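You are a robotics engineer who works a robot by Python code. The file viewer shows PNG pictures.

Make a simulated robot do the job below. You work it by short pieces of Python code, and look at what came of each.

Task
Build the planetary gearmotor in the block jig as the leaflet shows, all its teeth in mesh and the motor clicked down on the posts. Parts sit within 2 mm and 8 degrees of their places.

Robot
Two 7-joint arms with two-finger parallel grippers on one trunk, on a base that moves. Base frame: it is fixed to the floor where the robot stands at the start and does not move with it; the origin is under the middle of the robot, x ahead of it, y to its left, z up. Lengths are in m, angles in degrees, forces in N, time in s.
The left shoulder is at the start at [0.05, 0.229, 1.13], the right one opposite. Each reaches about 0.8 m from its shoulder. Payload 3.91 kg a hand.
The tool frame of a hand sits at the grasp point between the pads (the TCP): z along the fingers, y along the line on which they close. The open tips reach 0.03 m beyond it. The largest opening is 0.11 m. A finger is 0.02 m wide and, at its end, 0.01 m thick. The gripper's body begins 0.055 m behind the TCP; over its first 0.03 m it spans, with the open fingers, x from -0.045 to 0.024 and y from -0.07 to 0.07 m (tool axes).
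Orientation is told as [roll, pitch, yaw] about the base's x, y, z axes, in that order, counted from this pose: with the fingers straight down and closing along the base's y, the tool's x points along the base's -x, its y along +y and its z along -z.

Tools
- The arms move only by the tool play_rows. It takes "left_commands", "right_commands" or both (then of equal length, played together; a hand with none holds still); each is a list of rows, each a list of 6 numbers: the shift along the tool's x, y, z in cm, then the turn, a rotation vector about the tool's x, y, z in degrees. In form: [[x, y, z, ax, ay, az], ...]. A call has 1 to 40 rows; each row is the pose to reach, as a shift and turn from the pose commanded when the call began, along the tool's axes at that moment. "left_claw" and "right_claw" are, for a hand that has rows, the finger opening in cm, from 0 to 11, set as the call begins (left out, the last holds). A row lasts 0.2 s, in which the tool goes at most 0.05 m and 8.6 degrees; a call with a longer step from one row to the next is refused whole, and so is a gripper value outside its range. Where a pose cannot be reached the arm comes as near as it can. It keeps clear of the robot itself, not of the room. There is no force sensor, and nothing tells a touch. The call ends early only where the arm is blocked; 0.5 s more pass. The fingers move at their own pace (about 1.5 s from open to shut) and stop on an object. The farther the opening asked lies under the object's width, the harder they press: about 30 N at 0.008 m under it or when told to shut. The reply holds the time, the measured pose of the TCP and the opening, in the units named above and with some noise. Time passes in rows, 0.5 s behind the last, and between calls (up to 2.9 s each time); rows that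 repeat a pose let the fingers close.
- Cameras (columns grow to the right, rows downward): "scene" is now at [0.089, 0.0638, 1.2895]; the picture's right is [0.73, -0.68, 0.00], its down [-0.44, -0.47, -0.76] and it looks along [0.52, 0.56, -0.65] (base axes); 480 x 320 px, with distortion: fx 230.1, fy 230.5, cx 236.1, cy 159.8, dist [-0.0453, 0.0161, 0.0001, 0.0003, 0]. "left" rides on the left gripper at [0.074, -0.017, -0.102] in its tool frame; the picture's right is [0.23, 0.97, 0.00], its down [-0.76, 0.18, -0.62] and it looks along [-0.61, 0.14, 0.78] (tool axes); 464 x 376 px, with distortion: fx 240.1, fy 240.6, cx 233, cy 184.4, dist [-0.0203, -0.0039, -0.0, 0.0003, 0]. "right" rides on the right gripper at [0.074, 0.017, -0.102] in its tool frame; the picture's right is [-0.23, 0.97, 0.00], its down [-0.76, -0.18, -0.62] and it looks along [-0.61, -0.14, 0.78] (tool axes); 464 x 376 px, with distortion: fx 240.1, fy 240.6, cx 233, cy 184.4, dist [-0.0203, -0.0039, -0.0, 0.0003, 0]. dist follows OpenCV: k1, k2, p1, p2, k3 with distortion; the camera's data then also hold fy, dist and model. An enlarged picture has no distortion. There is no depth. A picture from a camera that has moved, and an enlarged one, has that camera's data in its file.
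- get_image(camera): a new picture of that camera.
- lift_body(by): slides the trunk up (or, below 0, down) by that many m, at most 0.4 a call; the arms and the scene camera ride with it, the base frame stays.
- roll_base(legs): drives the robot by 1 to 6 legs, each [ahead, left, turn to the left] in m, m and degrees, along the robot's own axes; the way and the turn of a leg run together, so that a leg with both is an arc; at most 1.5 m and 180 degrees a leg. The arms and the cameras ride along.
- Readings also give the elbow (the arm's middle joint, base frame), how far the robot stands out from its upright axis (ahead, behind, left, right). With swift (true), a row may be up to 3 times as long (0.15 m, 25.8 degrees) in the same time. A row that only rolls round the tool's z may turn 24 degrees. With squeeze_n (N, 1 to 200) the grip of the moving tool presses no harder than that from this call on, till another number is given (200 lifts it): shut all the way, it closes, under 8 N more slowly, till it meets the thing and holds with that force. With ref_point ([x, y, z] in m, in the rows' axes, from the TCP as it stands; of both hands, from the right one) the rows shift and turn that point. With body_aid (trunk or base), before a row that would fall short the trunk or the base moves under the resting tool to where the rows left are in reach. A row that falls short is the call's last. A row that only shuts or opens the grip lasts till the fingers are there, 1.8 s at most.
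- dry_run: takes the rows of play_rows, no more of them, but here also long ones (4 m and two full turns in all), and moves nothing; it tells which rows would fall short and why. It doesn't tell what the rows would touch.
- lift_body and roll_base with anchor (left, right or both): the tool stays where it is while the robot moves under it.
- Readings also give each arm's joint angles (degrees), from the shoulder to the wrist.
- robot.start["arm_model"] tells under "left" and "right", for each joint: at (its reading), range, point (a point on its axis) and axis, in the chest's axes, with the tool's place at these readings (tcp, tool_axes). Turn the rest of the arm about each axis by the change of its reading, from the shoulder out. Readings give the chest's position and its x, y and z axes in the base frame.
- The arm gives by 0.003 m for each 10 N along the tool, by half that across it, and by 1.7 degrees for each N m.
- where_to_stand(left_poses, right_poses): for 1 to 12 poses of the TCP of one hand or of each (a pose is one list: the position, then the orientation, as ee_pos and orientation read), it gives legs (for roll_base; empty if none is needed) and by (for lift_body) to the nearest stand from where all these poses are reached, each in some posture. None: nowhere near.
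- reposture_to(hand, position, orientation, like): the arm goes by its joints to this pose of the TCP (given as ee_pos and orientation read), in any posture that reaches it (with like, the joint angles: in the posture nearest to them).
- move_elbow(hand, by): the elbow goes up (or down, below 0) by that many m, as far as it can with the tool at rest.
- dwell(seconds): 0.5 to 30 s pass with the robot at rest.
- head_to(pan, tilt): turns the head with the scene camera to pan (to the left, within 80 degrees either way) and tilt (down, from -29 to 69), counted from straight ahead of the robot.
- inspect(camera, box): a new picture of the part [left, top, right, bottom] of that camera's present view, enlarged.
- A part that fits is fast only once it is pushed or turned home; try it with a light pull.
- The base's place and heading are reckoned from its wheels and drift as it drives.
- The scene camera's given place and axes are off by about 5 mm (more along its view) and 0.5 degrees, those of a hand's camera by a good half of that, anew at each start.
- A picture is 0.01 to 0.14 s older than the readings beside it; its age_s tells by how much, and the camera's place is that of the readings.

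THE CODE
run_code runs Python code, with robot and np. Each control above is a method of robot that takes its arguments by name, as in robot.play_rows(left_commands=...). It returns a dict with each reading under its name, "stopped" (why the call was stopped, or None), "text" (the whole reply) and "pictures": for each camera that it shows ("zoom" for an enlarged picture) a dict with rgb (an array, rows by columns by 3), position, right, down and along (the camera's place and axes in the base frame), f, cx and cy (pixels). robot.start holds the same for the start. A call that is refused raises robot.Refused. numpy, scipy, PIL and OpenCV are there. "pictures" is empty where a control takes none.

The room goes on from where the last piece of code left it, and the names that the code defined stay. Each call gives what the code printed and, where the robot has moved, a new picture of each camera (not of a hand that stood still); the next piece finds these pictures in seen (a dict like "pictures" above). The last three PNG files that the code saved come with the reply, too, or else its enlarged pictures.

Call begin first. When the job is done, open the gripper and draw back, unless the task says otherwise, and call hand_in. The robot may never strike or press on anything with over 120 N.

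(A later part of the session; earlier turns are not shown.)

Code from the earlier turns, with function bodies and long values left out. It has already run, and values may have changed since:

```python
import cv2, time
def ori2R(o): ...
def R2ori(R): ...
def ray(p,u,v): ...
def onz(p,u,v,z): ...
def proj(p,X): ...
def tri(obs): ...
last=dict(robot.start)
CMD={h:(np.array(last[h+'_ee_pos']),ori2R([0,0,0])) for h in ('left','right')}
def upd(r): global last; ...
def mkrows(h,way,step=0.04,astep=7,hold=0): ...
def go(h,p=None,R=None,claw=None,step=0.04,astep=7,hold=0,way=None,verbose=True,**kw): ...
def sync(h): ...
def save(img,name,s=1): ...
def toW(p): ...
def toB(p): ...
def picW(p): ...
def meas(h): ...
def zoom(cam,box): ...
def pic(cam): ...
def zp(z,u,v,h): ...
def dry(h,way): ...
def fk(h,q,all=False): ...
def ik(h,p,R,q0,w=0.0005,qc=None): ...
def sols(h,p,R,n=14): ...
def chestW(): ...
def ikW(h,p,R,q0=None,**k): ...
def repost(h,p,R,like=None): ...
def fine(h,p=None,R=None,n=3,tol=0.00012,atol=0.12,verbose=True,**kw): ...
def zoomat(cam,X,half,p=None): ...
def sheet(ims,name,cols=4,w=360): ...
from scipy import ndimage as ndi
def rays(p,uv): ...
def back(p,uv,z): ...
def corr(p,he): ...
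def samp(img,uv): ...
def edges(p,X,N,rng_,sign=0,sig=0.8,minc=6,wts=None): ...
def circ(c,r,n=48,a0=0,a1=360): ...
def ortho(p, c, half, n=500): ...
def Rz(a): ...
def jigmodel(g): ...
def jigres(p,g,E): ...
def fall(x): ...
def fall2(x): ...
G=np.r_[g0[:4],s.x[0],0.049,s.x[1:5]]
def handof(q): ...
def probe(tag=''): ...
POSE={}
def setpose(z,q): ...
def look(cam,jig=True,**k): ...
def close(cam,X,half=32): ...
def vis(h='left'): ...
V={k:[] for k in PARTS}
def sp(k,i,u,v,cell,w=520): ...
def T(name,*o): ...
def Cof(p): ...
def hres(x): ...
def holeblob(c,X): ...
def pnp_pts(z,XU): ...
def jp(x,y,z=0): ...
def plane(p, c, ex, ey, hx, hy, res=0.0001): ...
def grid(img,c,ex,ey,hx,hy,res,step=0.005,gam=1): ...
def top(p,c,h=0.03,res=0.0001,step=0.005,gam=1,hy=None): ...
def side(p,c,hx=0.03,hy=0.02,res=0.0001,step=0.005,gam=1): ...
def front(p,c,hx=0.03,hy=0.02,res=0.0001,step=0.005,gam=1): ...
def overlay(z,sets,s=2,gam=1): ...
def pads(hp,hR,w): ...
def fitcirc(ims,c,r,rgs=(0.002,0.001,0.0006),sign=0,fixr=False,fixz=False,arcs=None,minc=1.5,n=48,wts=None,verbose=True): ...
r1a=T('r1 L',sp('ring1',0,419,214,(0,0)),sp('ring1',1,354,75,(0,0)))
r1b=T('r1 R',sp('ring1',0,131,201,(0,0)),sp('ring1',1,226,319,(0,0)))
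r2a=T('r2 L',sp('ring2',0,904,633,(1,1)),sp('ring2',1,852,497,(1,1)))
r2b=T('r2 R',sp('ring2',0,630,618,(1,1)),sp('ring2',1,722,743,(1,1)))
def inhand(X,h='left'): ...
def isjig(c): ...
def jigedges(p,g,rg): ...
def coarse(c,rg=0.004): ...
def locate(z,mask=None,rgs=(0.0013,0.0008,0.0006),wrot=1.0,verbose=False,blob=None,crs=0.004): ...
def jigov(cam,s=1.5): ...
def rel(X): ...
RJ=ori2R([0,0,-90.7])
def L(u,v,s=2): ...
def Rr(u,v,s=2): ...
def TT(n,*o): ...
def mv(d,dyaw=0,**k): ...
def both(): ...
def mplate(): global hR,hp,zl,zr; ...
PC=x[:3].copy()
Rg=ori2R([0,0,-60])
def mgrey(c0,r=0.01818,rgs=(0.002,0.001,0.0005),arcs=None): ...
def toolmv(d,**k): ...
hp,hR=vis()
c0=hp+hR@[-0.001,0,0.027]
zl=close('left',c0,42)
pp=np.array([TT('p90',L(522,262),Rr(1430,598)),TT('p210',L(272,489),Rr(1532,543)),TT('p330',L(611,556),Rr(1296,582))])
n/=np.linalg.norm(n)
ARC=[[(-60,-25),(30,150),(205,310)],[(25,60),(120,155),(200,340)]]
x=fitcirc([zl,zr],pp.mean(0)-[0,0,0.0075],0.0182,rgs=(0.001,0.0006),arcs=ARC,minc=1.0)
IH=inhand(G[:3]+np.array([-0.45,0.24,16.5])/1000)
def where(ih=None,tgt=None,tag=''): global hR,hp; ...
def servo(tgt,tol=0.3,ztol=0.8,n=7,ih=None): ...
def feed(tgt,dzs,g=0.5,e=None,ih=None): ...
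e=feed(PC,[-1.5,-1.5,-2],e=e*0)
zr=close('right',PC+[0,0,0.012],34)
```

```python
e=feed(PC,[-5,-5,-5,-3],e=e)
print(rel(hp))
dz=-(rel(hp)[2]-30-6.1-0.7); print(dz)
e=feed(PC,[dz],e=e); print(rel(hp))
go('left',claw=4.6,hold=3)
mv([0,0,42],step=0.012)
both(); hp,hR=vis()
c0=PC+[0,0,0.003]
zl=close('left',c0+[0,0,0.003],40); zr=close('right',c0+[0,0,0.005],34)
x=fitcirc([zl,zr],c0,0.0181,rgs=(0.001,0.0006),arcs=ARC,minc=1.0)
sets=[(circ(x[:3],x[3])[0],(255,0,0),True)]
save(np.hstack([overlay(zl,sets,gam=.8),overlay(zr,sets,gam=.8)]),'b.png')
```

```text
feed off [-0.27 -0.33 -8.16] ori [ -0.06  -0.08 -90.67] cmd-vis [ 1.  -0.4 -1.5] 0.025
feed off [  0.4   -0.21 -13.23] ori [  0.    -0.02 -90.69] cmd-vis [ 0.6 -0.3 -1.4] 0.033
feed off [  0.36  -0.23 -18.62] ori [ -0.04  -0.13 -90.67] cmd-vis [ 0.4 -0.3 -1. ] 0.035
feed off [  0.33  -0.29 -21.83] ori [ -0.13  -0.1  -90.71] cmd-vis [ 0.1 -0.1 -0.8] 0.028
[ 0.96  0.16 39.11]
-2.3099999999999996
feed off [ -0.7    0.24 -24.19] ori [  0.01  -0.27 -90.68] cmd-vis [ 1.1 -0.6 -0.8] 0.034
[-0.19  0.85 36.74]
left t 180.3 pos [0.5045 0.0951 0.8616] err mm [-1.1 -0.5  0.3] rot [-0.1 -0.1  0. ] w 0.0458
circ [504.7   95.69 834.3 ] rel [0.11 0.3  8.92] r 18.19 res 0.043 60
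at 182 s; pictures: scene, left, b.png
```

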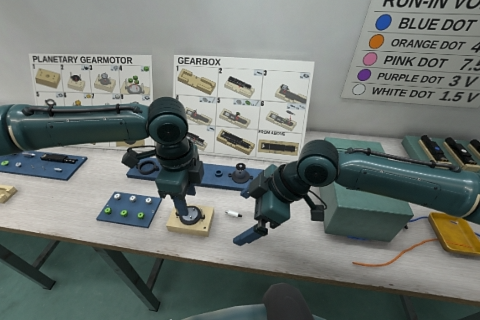

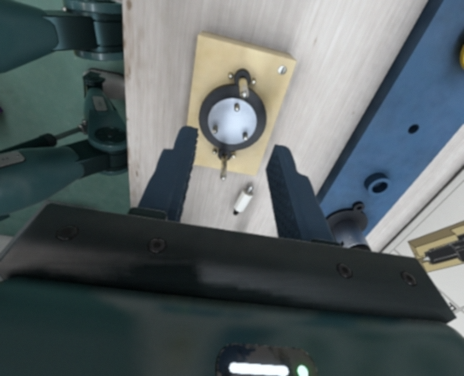

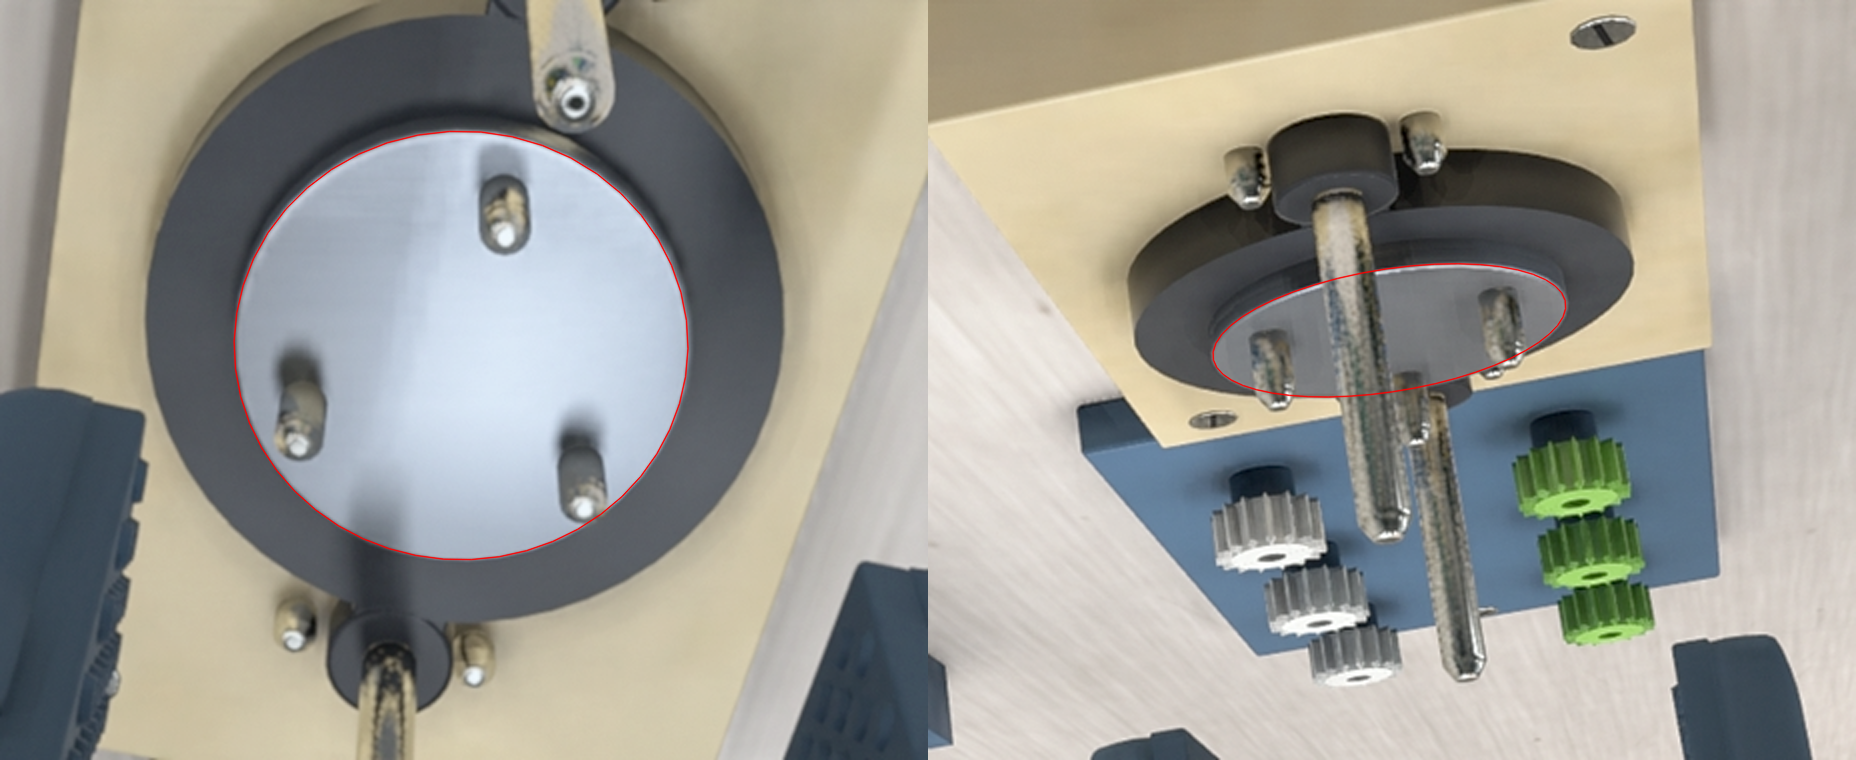

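```python
CC=x[:3].copy()
PINS=np.array([TT('p90',L(505,237),Rr(1419,442)),TT('p210',L(297,444),Rr(1508,366)),TT('p330',L(584,508),Rr(1280,407))])
postA=TT('postA',L(576,102),Rr(1467,677))
ZR0=zr
print(rel(PINS.mean(0)),np.degrees(np.arctan2(*(PINS-PINS.mean(0))[:,[1,0]].T)))
go('left',[0.56,0.175,0.92],RJ)
look('left',verbose=True)
rg1=close('left',(r1a+r1b)/2,50)
W3=close('left',[0.538,0.222,0.823],32); G3=close('left',[0.492,0.222,0.823],32)
go('left',[0.515,0.185,0.91],RJ,claw=6)
look('left',verbose=True); W3b=close('left',[0.538,0.222,0.823],32); G3b=close('left',[0.492,0.222,0.823],32)
zrp=close('right',[0.515,0.222,0.823],32)
save(np.hstack([top(rg1,(r1a+r1b)/2-[0,0,0.002],0.04,0.0001,gam=.5)]),'a.png')
save(np.hstack([W3b['rgb'],G3b['rgb'],zrp['rgb']]),'b.png',1.4)
```

```text
p90 rel [ 0.26 13.74 16.68] hand [13.45 -1.01 62.2 ] [0.28 0.28]
p210 rel [-11.67  -5.91  16.87] hand [ -6.33 -12.71  62.  ] [0.04 0.04]
p330 rel [11.51 -6.52 16.89] hand [-6.67 10.47 62.02] [0.17 0.17]
postA rel [ 0.5  31.23 38.73] hand [30.94 -0.94 40.14] [0.13 0.13]
[ 0.03  0.44 16.81] [  89.0022 -151.5377  -31.218 ]
left t 182.8 pos [0.5593 0.1768 0.9226] err mm [-0.7  1.8  2.6] rot [-0.2  0.  -0. ] w 0.0458
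locate left (0.026, [24, 24, 17, 5, 0, 3, 10]) [ 0.4 -0.4  0. ] [-0.6   1.54  1.16  0.31  0.06  0.06]
left t 183.6 pos [0.5153 0.1871 0.9119] err mm [0.3 2.1 1.9] rot [-0.2 -0.1  0. ] w 0.0597
locate left (0.036, [23, 8, 22, 0, 0, 13, 12]) [0.4 0.8 0. ] [-2.11  3.93 -1.02  0.9   0.44  0.16]
at 184 s; pictures: scene, left, a.png, b.png
```

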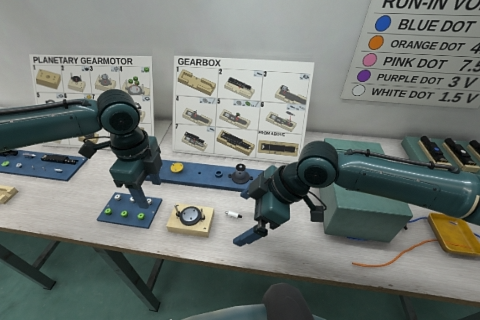

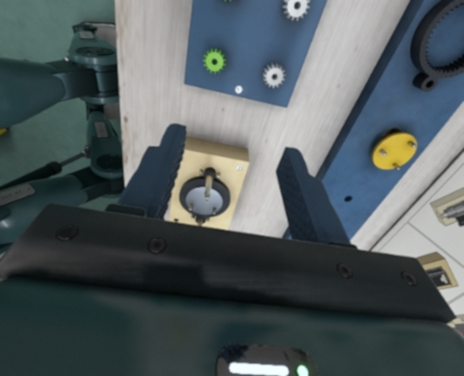

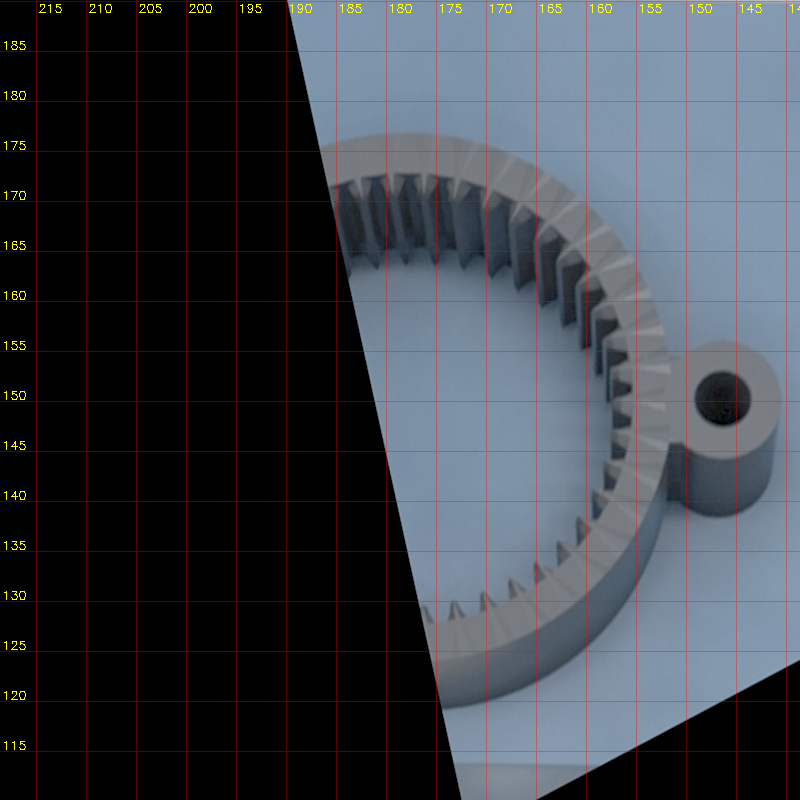

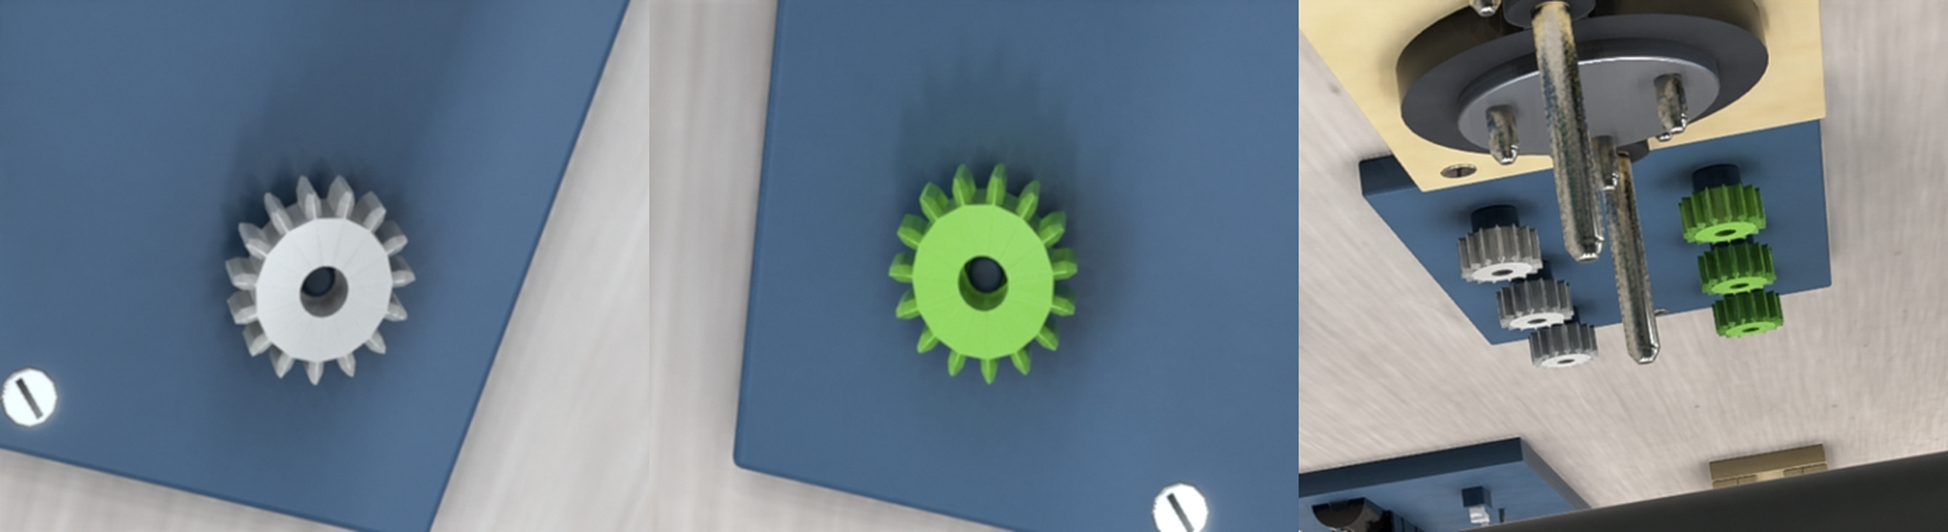

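```python
def polar(p,c,r0,r1,nr=60,na=1440):
    a=np.radians(np.arange(na)*360/na); r=np.linspace(r0,r1,nr)
    X=np.array(c)+np.stack([r[:,None]*np.cos(a),r[:,None]*np.sin(a),0*r[:,None]*a],-1)
    uv=proj(p,X.reshape(-1,3)).astype(np.float32).reshape(nr,na,2)
    return cv2.remap(p['rgb'],uv[...,0],uv[...,1],cv2.INTER_CUBIC)
out=[]
for k,(a_,b_) in (('ring1',(r1a,r1b)),('ring2',(r2a,r2b))):
  for z in V[k][:2]:
    zz=(a_[2]+b_[2])/2-0.001
    A=fitcirc([z],np.r_[a_[:2],zz],0.0027,rgs=(0.0025,0.0015,0.0006),fixz=True,sign=1,verbose=False); B=fitcirc([z],np.r_[b_[:2],zz],0.0027,rgs=(0.0025,0.0015,0.0006),fixz=True,sign=1,verbose=False)
    c=(A[:3]+B[:3])/2; ang=np.degrees(np.arctan2(*(A-B)[[1,0]])); print(k,c,np.linalg.norm(A[:2]-B[:2])*1000,ang,A[3],B[3])
    pol=polar(z,c,0.018,0.027,90); pol=np.roll(pol,-int(round(ang*4)),1)
    gq=pol.mean(2)[28:38].mean(0); F=np.fft.rfft(gq-gq.mean()); n=30+np.argmax(np.abs(F[30:60])); print('  teeth',n,'phase deg from ear',(-np.degrees(np.angle(F[n]))/n)%(360/n))
    im=np.clip(pol.astype(float)*2.5,0,255).astype(np.uint8); 
    for t in range(42): im[:12,int(round(t*1440/42))%1440]=(255,0,0)
    out.append(im)
save(np.vstack(out),'a.png',1.3)
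```

```text
ring1 [0.654  0.2749 0.8254] 62.28025941598868 89.88258264480346 0.0027638491321153157 0.002754663337160703
  teeth 41 phase deg from ear 2.1738757795578776
ring1 [0.6562 0.2725 0.8254] 62.42139141619277 89.91570994342115 0.002792237159821425 0.0027376096857832763
  teeth 41 phase deg from ear 3.4483090292504945
ring2 [ 0.6514 -0.1069  0.8238] 62.953371312875 89.29262738234793 0.0027701951348683496 0.0027777766931680195
  teeth 41 phase deg from ear 2.399596219409071
ring2 [ 0.6501 -0.1066  0.8238] 62.4649213577044 89.32686929825248 0.0028077627604717313 0.0027489679321329374
  teeth 41 phase deg from ear 3.627157853837254
at 184 s; pictures: a.png
```

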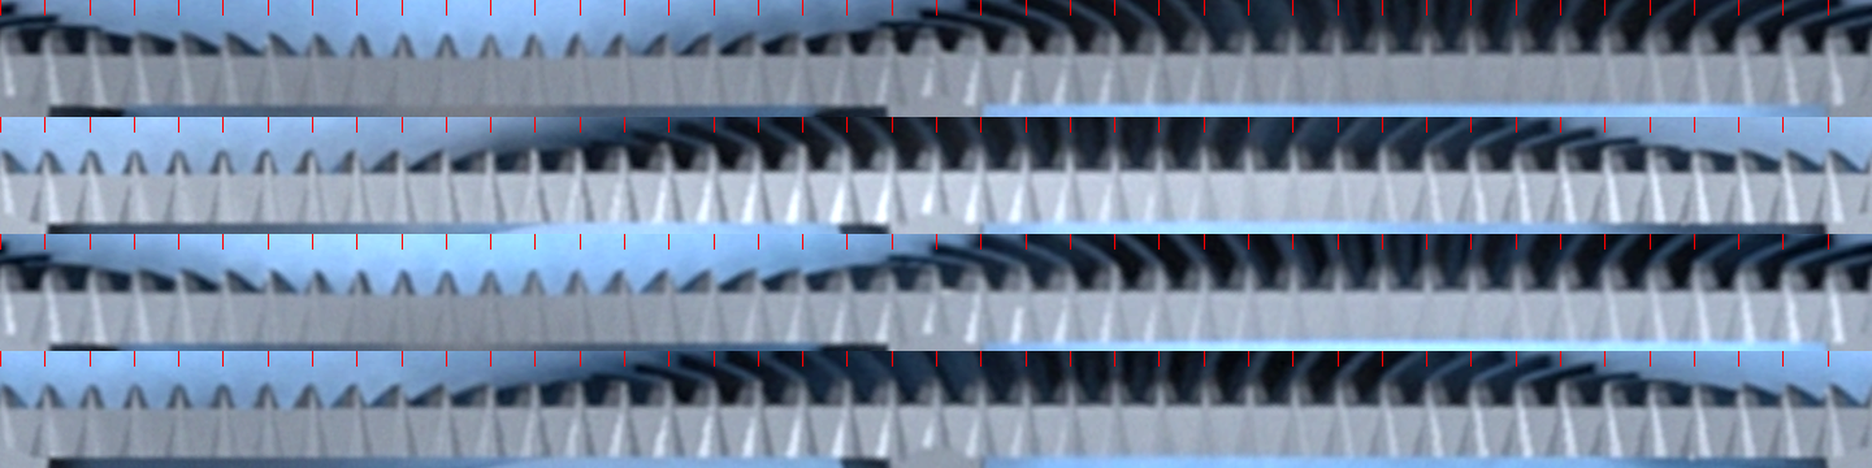

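```python
def zr_(u,v): return (zrp,(u+.5)/1.4-.5-928,(v+.5)/1.4-.5)
Xw=T('white',(W3b,(324+.5)/1.4-.5,(293+.5)/1.4-.5),zr_(1503,272)); Xg=T('green',(G3b,(983+.5)/1.4-.5-464,(284+.5)/1.4-.5),zr_(1725,233))
xg_=fitcirc([G3,G3b],Xg,0.0022,rgs=(0.001,0.0005),sign=1)
xw_=fitcirc([W3,W3b],Xw,0.0022,rgs=(0.001,0.0005),sign=1)
for z,X in((G3,Xg),(G3b,Xg),(W3,Xw),(W3b,Xw)):
    h=fitcirc([z],X,0.0022,rgs=(0.0015,0.0005),sign=1,fixz=True); fitcirc([z],h[:3],0.0063,rgs=(0.0006,0.0004),fixz=True,n=90)
save(np.hstack([top(G3b,Xg,0.012,0.00004,0.002),side(zrp,Xg-[0,0,0.004],0.012,0.012,0.00004,0.002)]),'a.png')
```

```text
white [539.  219.7 820.2] [0.2 0.2]
green [492.9 220.2 820.3] [0.38 0.38]
circ [492.51 219.77 818.18] rel [-12.09 124.37  -7.2 ] r 2.23 res 0.045 96
circ [539.14 219.75 820.11] rel [ 34.55 124.36  -5.26] r 2.22 res 0.047 96
circ [493.01 220.01 820.27] rel [-11.59 124.62  -5.11] r 2.2 res 0.006 48
circ [493.06 220.04 820.27] rel [-11.53 124.65  -5.11] r 6.23 res 0.017 90
circ [492.56 220.24 820.27] rel [-12.04 124.85  -5.11] r 2.22 res 0.007 48
circ [492.55 220.29 820.27] rel [-12.04 124.9   -5.11] r 6.29 res 0.025 90
circ [539.05 219.38 820.17] rel [ 34.46 123.99  -5.21] r 2.19 res 0.007 48
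circ [539.05 219.43 820.17] rel [ 34.46 124.03  -5.21] r 6.24 res 0.02 90
circ [539.14 219.8  820.17] rel [ 34.55 124.41  -5.21] r 2.22 res 0.005 48
circ [539.09 219.85 820.17] rel [ 34.49 124.46  -5.21] r 6.31 res 0.024 90
at 184 s; pictures: a.png
```

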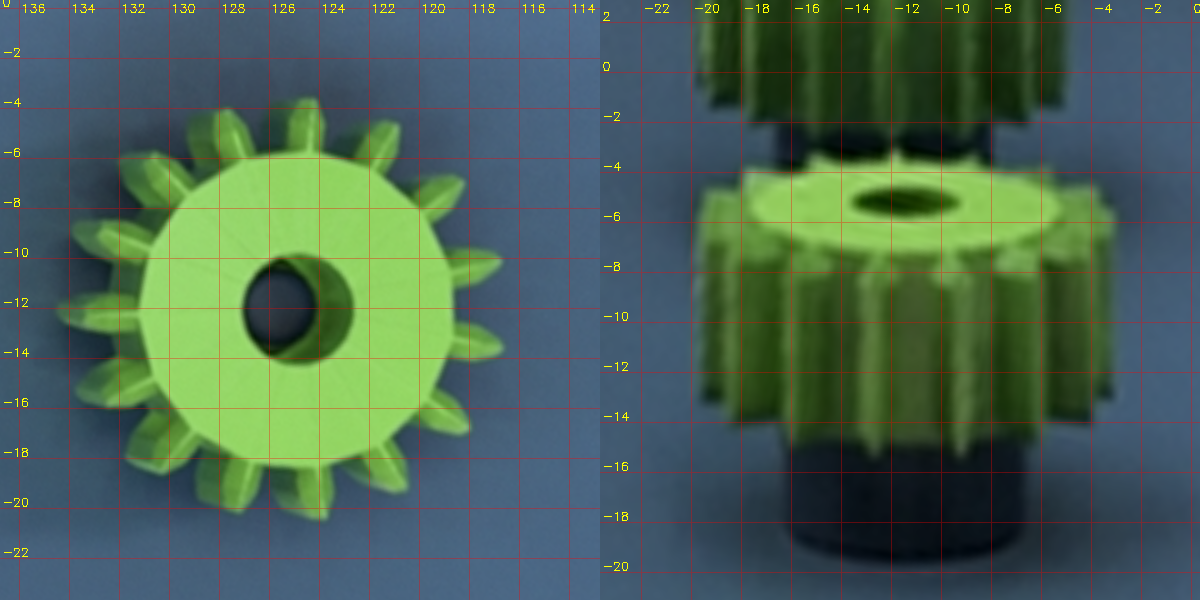

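```python
def pfit(z,c0,fixz=False):
    h=fitcirc([z],c0,0.00221,rgs=(0.002,0.001,0.0005),sign=1,fixz=True,fixr=True,verbose=False)
    x=fitcirc([z],h[:3],0.00627,rgs=(0.0005,0.0004),fixr=True,fixz=fixz,n=120,verbose=False,minc=1.0)
    return x[:3]
def pphase(z,c,green=True,span=65):
    far=np.degrees(np.arctan2(*(c-z['position'])[[1,0]]))
    pol=polar(z,c-[0,0,0.0003],0.0069,0.0079,10,720).astype(float).mean(0)
    sgl=pol[:,1]-0.5*(pol[:,0]+pol[:,2]) if green else pol.min(1)
    a=np.arange(720)/2; w=np.cos(np.clip(((a-far+180)%360-180)/span,-1,1)*np.pi/2)**2
    sgl=sgl-np.sum(w*sgl)/w.sum()
    return (np.degrees(np.angle(np.sum(w*sgl*np.exp(1j*np.radians(a)*15))))/15)%24
def teeth(c,ph,n=15,r0=0.0063,r1=0.0085,col=(255,0,0)):
    return [(np.array([c+r*np.array([np.cos(a),np.sin(a),0]) for r in(r0,r1)]),col,False) for a in np.radians(ph+np.arange(n)*360/n)]
def pov(z,c,ph,**k): return overlay(z,[(circ(c,0.00627)[0],(255,0,0),True),(circ(c,0.00221)[0],(255,0,0),True)]+teeth(c,ph),**k)
def overplanet(X,yaw,green=True):
    global hp,hR,z,c,ph_
    R=ori2R([0,0,yaw])
    go('left',way=[([CMD['left'][0][0],CMD['left'][0][1],max(0.91,CMD['left'][0][2])],CMD['left'][1]),([X[0],X[1],0.90],R),([X[0],X[1],X[2]+0.038],R)],claw=2.8,step=0.025,hold=1,verbose=False)
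    look('left',jig=False); hp,hR=vis(); z=close('left',X,32); c=pfit(z,X); ph_=pphase(z,c,green)
    print('planet',c,'in hand',inhand(c)*1000,'phase',ph_)
XG=[np.array([0.4928,0.2201,0.8202]),np.array([0.4933,0.265,0.8202]),np.array([0.4938,0.310,0.8202])]
XW=[np.array([0.5391,0.2196,0.8202]),np.array([0.5396,0.2646,0.8202]),np.array([0.540,0.3096,0.8202])]
overplanet(XG[0],-90)
zr=close('right',XG[0],32)
save(np.hstack([pov(z,c,ph_),overlay(zr,pads(hp,hR,0.028))]),'a.png')
```

```text
planet [0.4938 0.221  0.8191] in hand [-1.5451  0.8771 39.387 ] phase 19.24823422870966
at 186 s; pictures: scene, left, a.png
```

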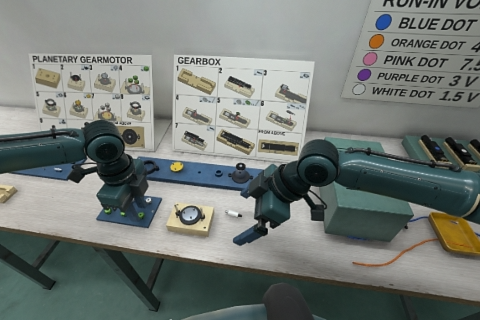

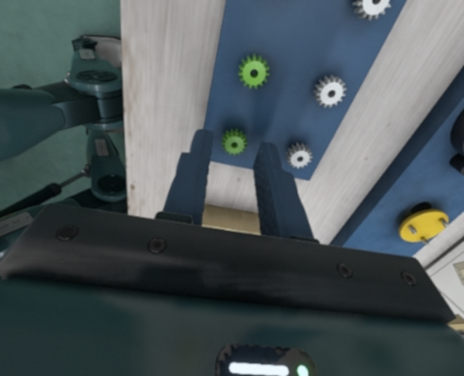

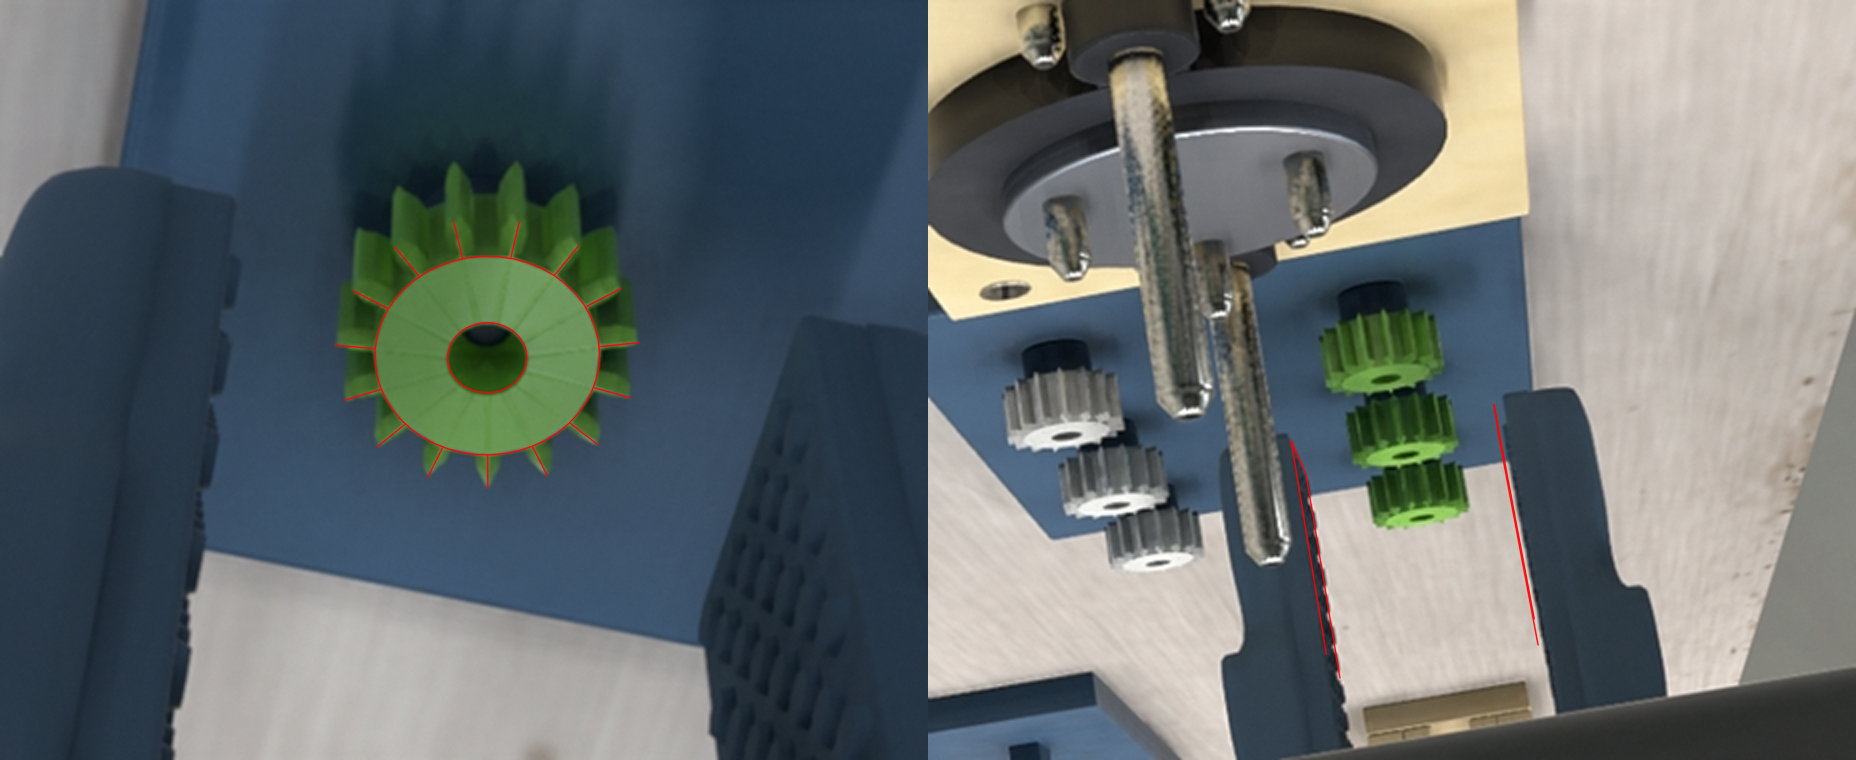

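```python
look('right',wrot=0.3,verbose=True); zr=close('right',XG[0],32)
hp2=hp+(XG[0]-c)
save(np.hstack([overlay(zr,pads(hp2,hR,0.028)+[(circ(XG[0],0.00627)[0],(255,0,0),True)],s=3)]),'a.png'); print(hp,hp2)
```

```text
locate right (0.043, [20, 24, 18, 24, 4, 14, 11]) [1.6 3.2 0. ] [ 0.23  0.25  2.83  0.1  -0.06  0.03]
[0.4929 0.2226 0.8584] [0.4919 0.2217 0.8596]
at 186 s; pictures: a.png
```

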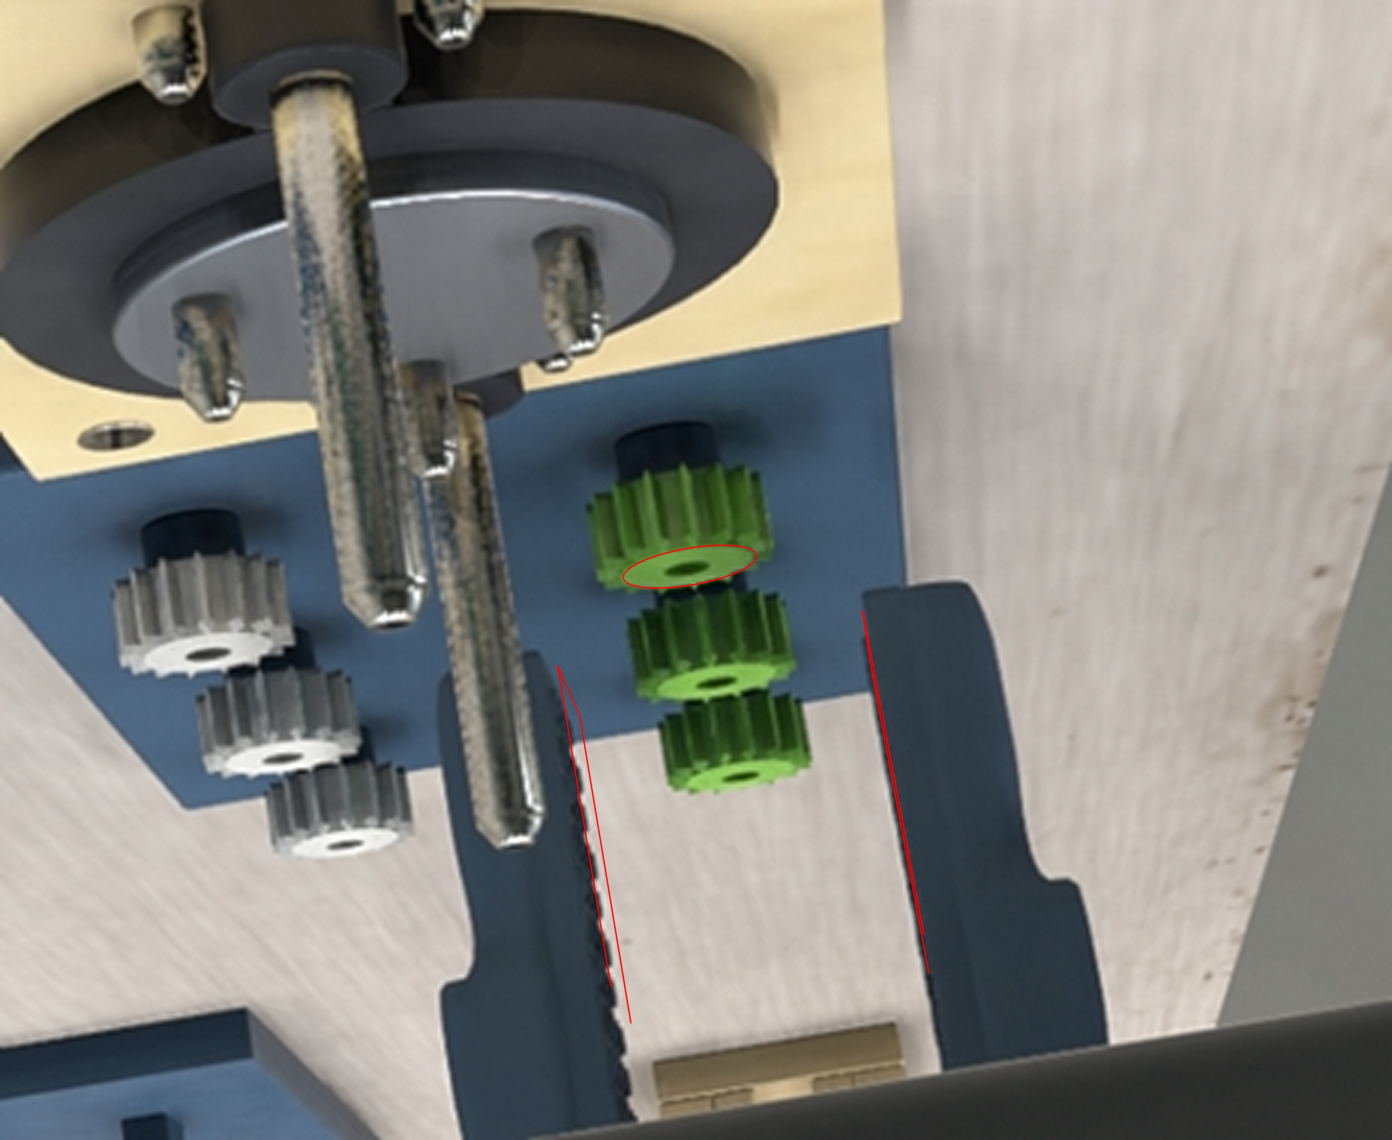

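```python
RP=0.0062
def pfit(z,c0,fixz=False):
    h=fitcirc([z],c0,0.00219,rgs=(0.002,0.001,0.0005),sign=1,fixz=True,fixr=True,verbose=False)
    x=fitcirc([z],h[:3],RP,rgs=(0.0005,0.0004),fixr=True,fixz=fixz,n=120,verbose=False,minc=1.0)
    return x[:3]
def mpl(green=True,ih=None,jig=False):
    global hp,hR,z,c,ph_
    look('left',jig=jig); hp,hR=vis(); X=hp+hR@ih
    z=close('left',X,32); c=pfit(z,X); ph_=pphase(z,c,green); i=inhand(c)
    print('in hand',np.round(i*1000,2),'phase',round(ph_,1),'yaw',round(R2ori(hR)[2],1)); return i
def grabplanet(green=True,depth=3.2):
    i=inhand(pfit(z,c)); dy=(ph_-(R2ori(hR)[2]+90)+6)%12-6
    mv(CMD['left'][1]@(i*1000-[0,0,30-depth+3]),dy,hold=1)
    i=mpl(green,np.array([0,0,(33-depth)/1000]))
    for k in range(3):
        d=i*1000-[0,0,30-depth]
        if abs(d[2])<0.5 and abs(d[1])<0.7 and abs(d[0])<2: break
        toolmv(d*(1 if k==0 else 0.6)); i=mpl(green,np.array([0,0,(30-depth)/1000]))
    return i
i=grabplanet()
look('right',wrot=0.3); zr=close('right',XG[0],32)
save(np.hstack([pov(z,c,ph_),overlay(zr,pads(hp+XG[0]-c,hR,0.028))]),'a.png')
```

```text
in hand [ 0.62 -0.21 30.03] phase 19.2 yaw -94.4
in hand [-0.08  0.09 27.52] phase 19.2 yaw -94.3
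in hand [ 0.01 -0.02 26.4 ] phase 19.1 yaw -94.4
at 188 s; pictures: scene, left, a.png
```

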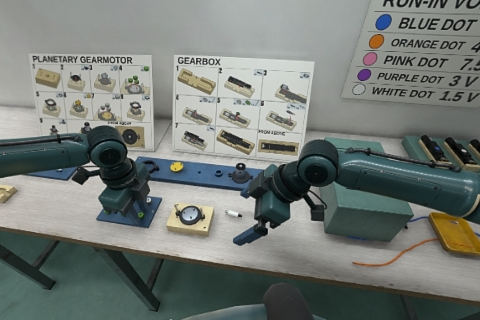

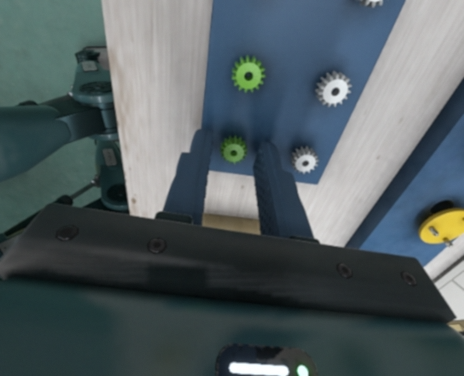

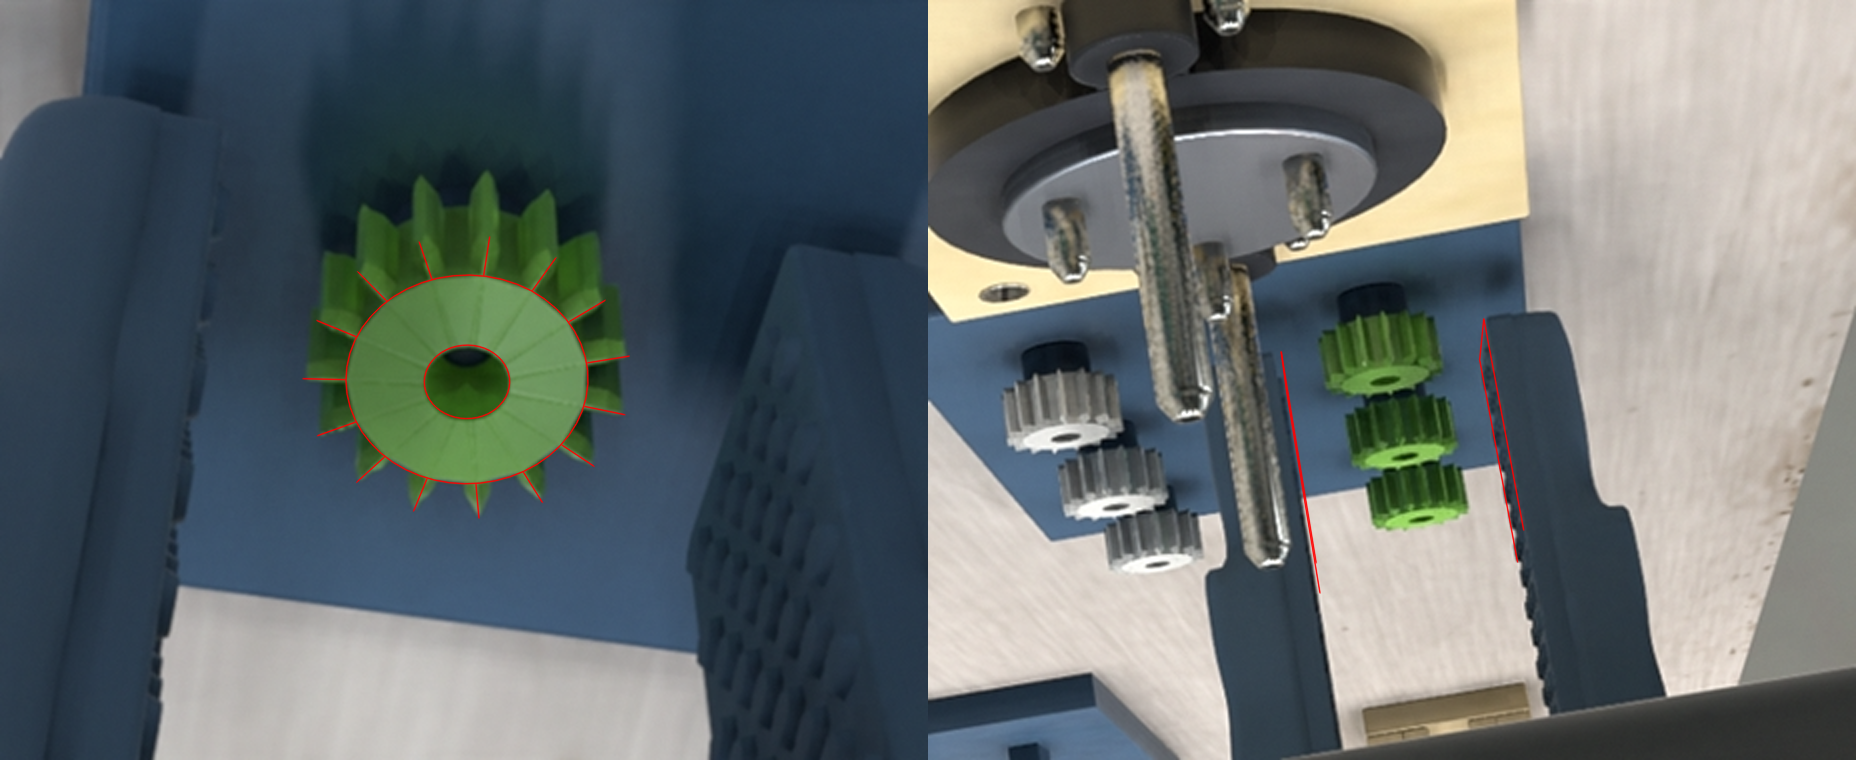

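```python
def liftplanet(pin,phase,green=True,above=0.007):
    global IH,zr,zl
    go('left',claw=0,squeeze_n=10,hold=3,verbose=False)
    mv([0,0,15],step=0.005)
    IH=mpl(green,np.array([0,0,0.0267])); print('w',last['left_gripper_width'])
    dy=(phase-ph_+12)%24-12; R=Rz(dy)@CMD['left'][1]
    t=pin+[0,0,0.008+above]-R@IH+np.array([0.0005,-0.0006,-0.0008])
    p=CMD['left'][0]
    go('left',way=[([p[0],p[1],0.915],CMD['left'][1]),([t[0],t[1],0.915],R),(t,R)],step=0.02,hold=1,verbose=False)
    i=mpl(green,IH,jig=True); look('right',wrot=0.3); zl=z; zr=close('right',c,32)
    x=fitcirc([zl,zr],c,RP,rgs=(0.0006,0.0004),minc=1.0,n=90); print('two-view in hand',np.round(inhand(x[:3])*1000,2),'off pin',np.round((x[:3]-pin)*1000,2))
    save(np.hstack([pov(zl,x[:3],ph_),overlay(zr,[(circ(x[:3],x[3])[0],(255,0,0),True),(PINS,(0,255,255),None)])]),'a.png')
    return x
x=liftplanet(PINS[2],6.2)
```

```text
in hand [-0.   -0.02 26.11] phase 19.1 yaw -94.4
w 0.0156
in hand [ 0.07 -0.06 26.02] phase 6.0 yaw -83.7
circ [516.76  88.57 856.86] rel [12.16 -6.82 31.48] r 6.19 res 0.061 168
two-view in hand [ 0.1  -0.06 25.99] off pin [ 0.66 -0.31 14.59]
at 194 s; pictures: scene, left, a.png
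```

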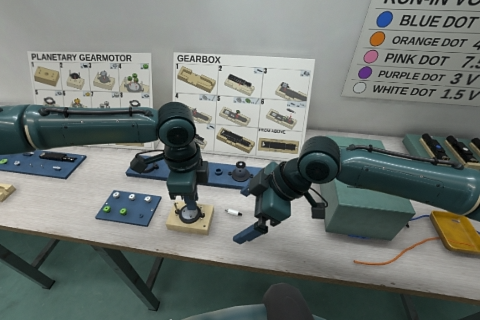

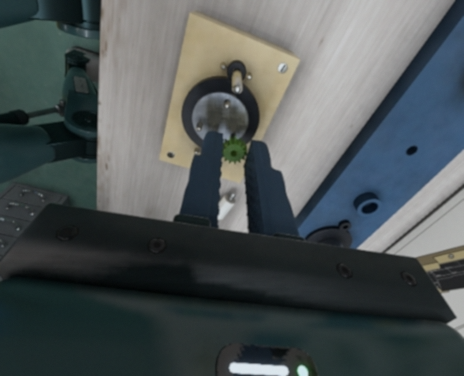

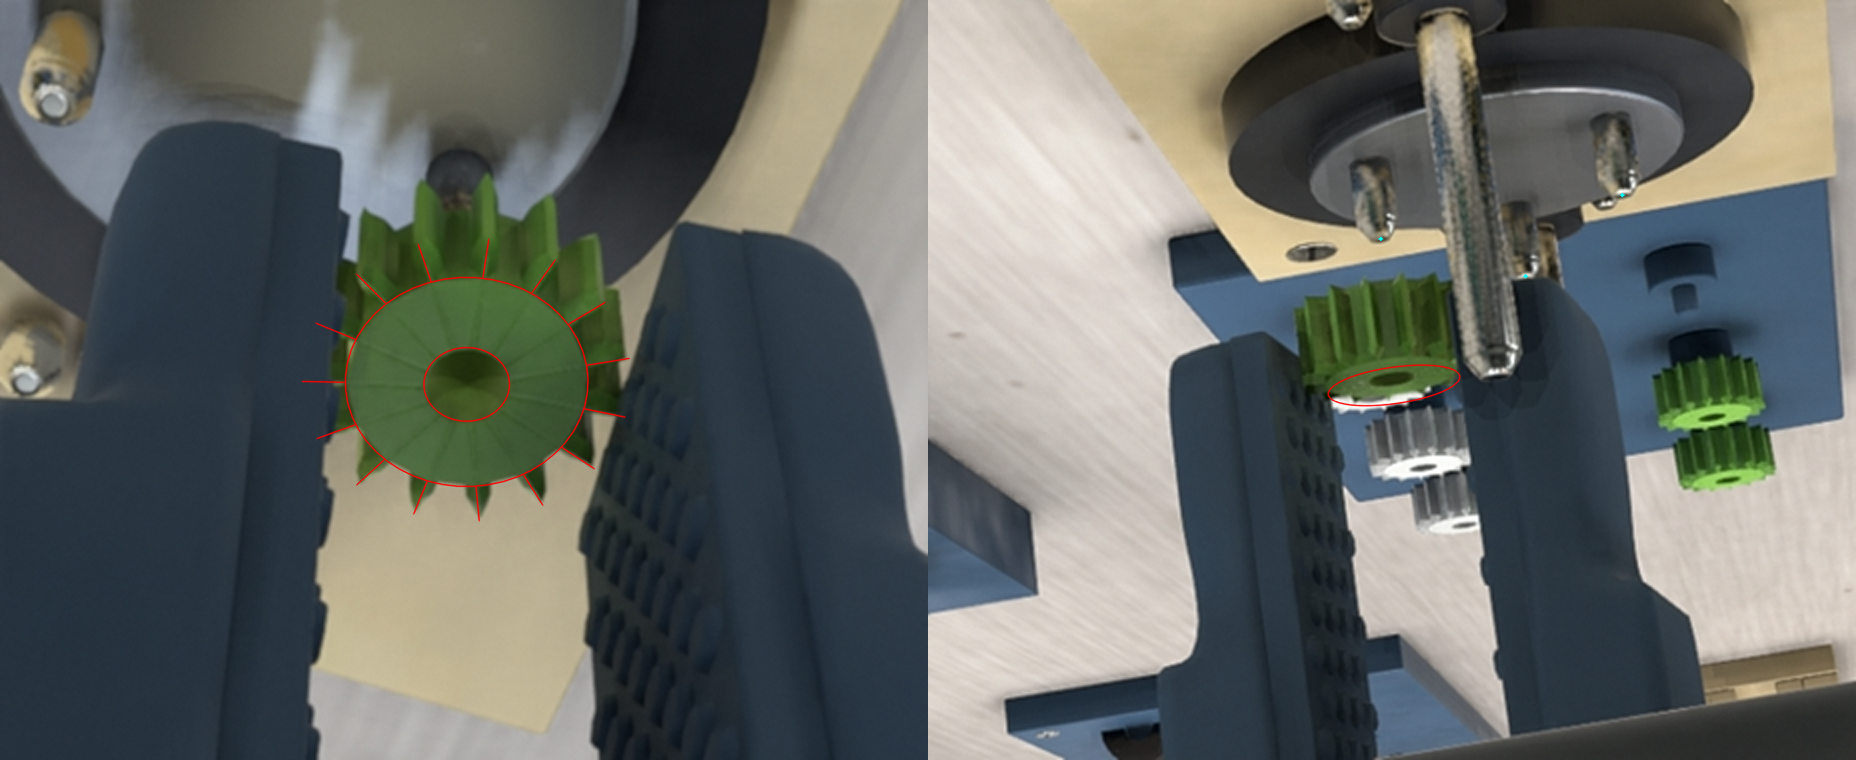

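```python
def bore2(c):
    # dark bore in side view
    uv=proj(zr,c)[0]; g_=ndi.gaussian_filter(zr['rgb'].astype(float).mean(2),[1.0,4.0]); s_=zr['f']/np.linalg.norm(c-zr['position'])
    u0,v0=np.round(uv).astype(int); a=int(0.0012*s_); b=int(0.0011*s_)
    sub=g_[v0-b:v0+b+1,u0-a:u0+a+1]; j,i=np.unravel_index(np.argmin(sub),sub.shape)
    X,r=tri([(zl,*proj(zl,c)[0]),(zr,u0-a+i,v0-b+j)])
    return fitcirc([zl,zr],X,0.0022,rgs=(0.001,0.0007),sign=1,minc=1.0,verbose=False)
x=bore2(c); print(rel(x[:3]),x[3],inhand(x[:3])*1000,(x[:3]-PINS[2])*1000)
save(np.hstack([pov(zl,x[:3],ph_),overlay(zr,[(circ(x[:3],x[3])[0],(255,0,0),True),(circ(x[:3]-[0,0,0.008],0.0083)[0],(255,0,0),True),(PINS,(0,255,255),None)])]),'a.png')
```

```text
[12.32 -7.25 30.92] 0.0021591057403673314 [-0.3452  0.048  26.5497] [ 0.8144 -0.7327 14.0375]
at 194 s; pictures: a.png
```

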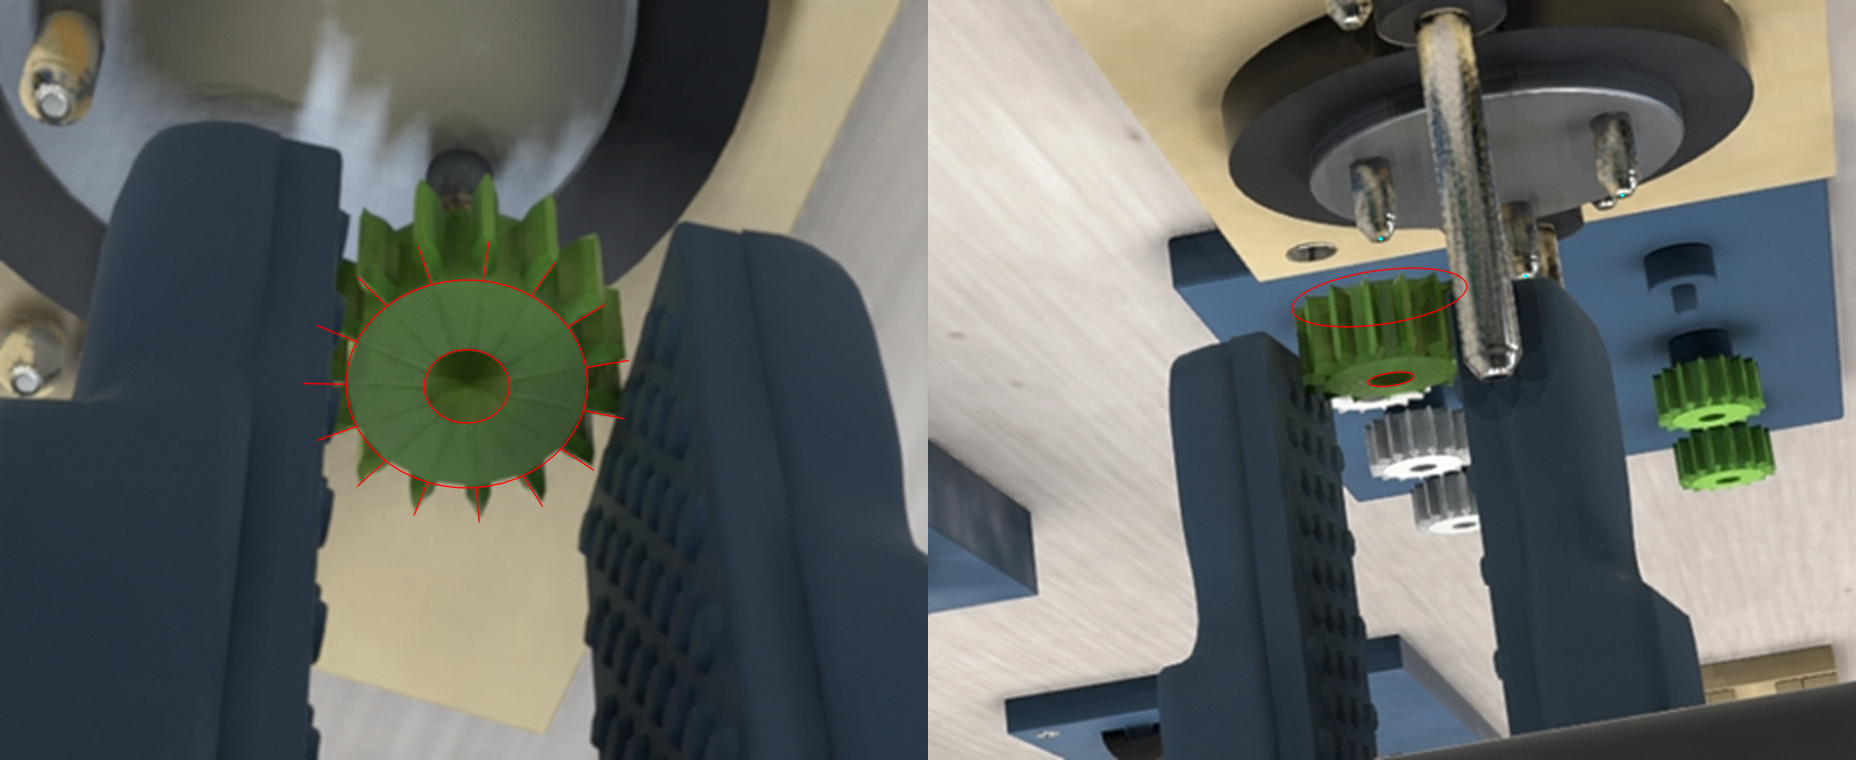

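```python
def placeplanet(pin,x):
    global IH,e,zl,zr
    IH=inhand(x[:3])+[0,0,0.008]
    e=servo(pin+[0,0,0.0012],tol=0.5,ztol=0.8,n=6)
    e=feed(pin,[-e[2]-1.2-1.0],e=e,g=0.3)
    zend=-(IH[2]*1000-30)+0.6
    for k in range(3):
        if e[2]<zend+0.5: break
        e=feed(pin,[max(-1.6,zend-e[2])],e=e,g=0.5)
    look('right',wrot=0.3); zl=close('left',pin+[0,0,0.004],32); zr=close('right',pin,32)
    save(np.hstack([overlay(zl,[]),overlay(zr,[])]),'a.png')
placeplanet(PINS[2],x)
```

```text
off [ 0.79 -0.75  4.83] ori [ -0.09  -0.18 -83.67] cmd-vis [-0.2 -0.3 -0.3] 0.035
 off [-0.11  0.06  0.47] ori [ -0.14  -0.16 -83.66] cmd-vis [ 0.2 -0.7 -0.7] 0.03
feed off [-0.    0.01 -0.96] ori [ -0.17  -0.14 -83.69] cmd-vis [ 0.1 -0.6 -0.8] 0.037
feed off [ 0.04  0.85 -2.56] ori [ -0.14  -0.14 -83.68] cmd-vis [ 0.1 -1.5 -0.8] 0.037
feed off [ 0.1  -0.01 -4.65] ori [ -0.11  -0.15 -83.71] cmd-vis [ 0.  -1.1 -0.1] 0.04
at 196 s; pictures: scene, left, a.png
```

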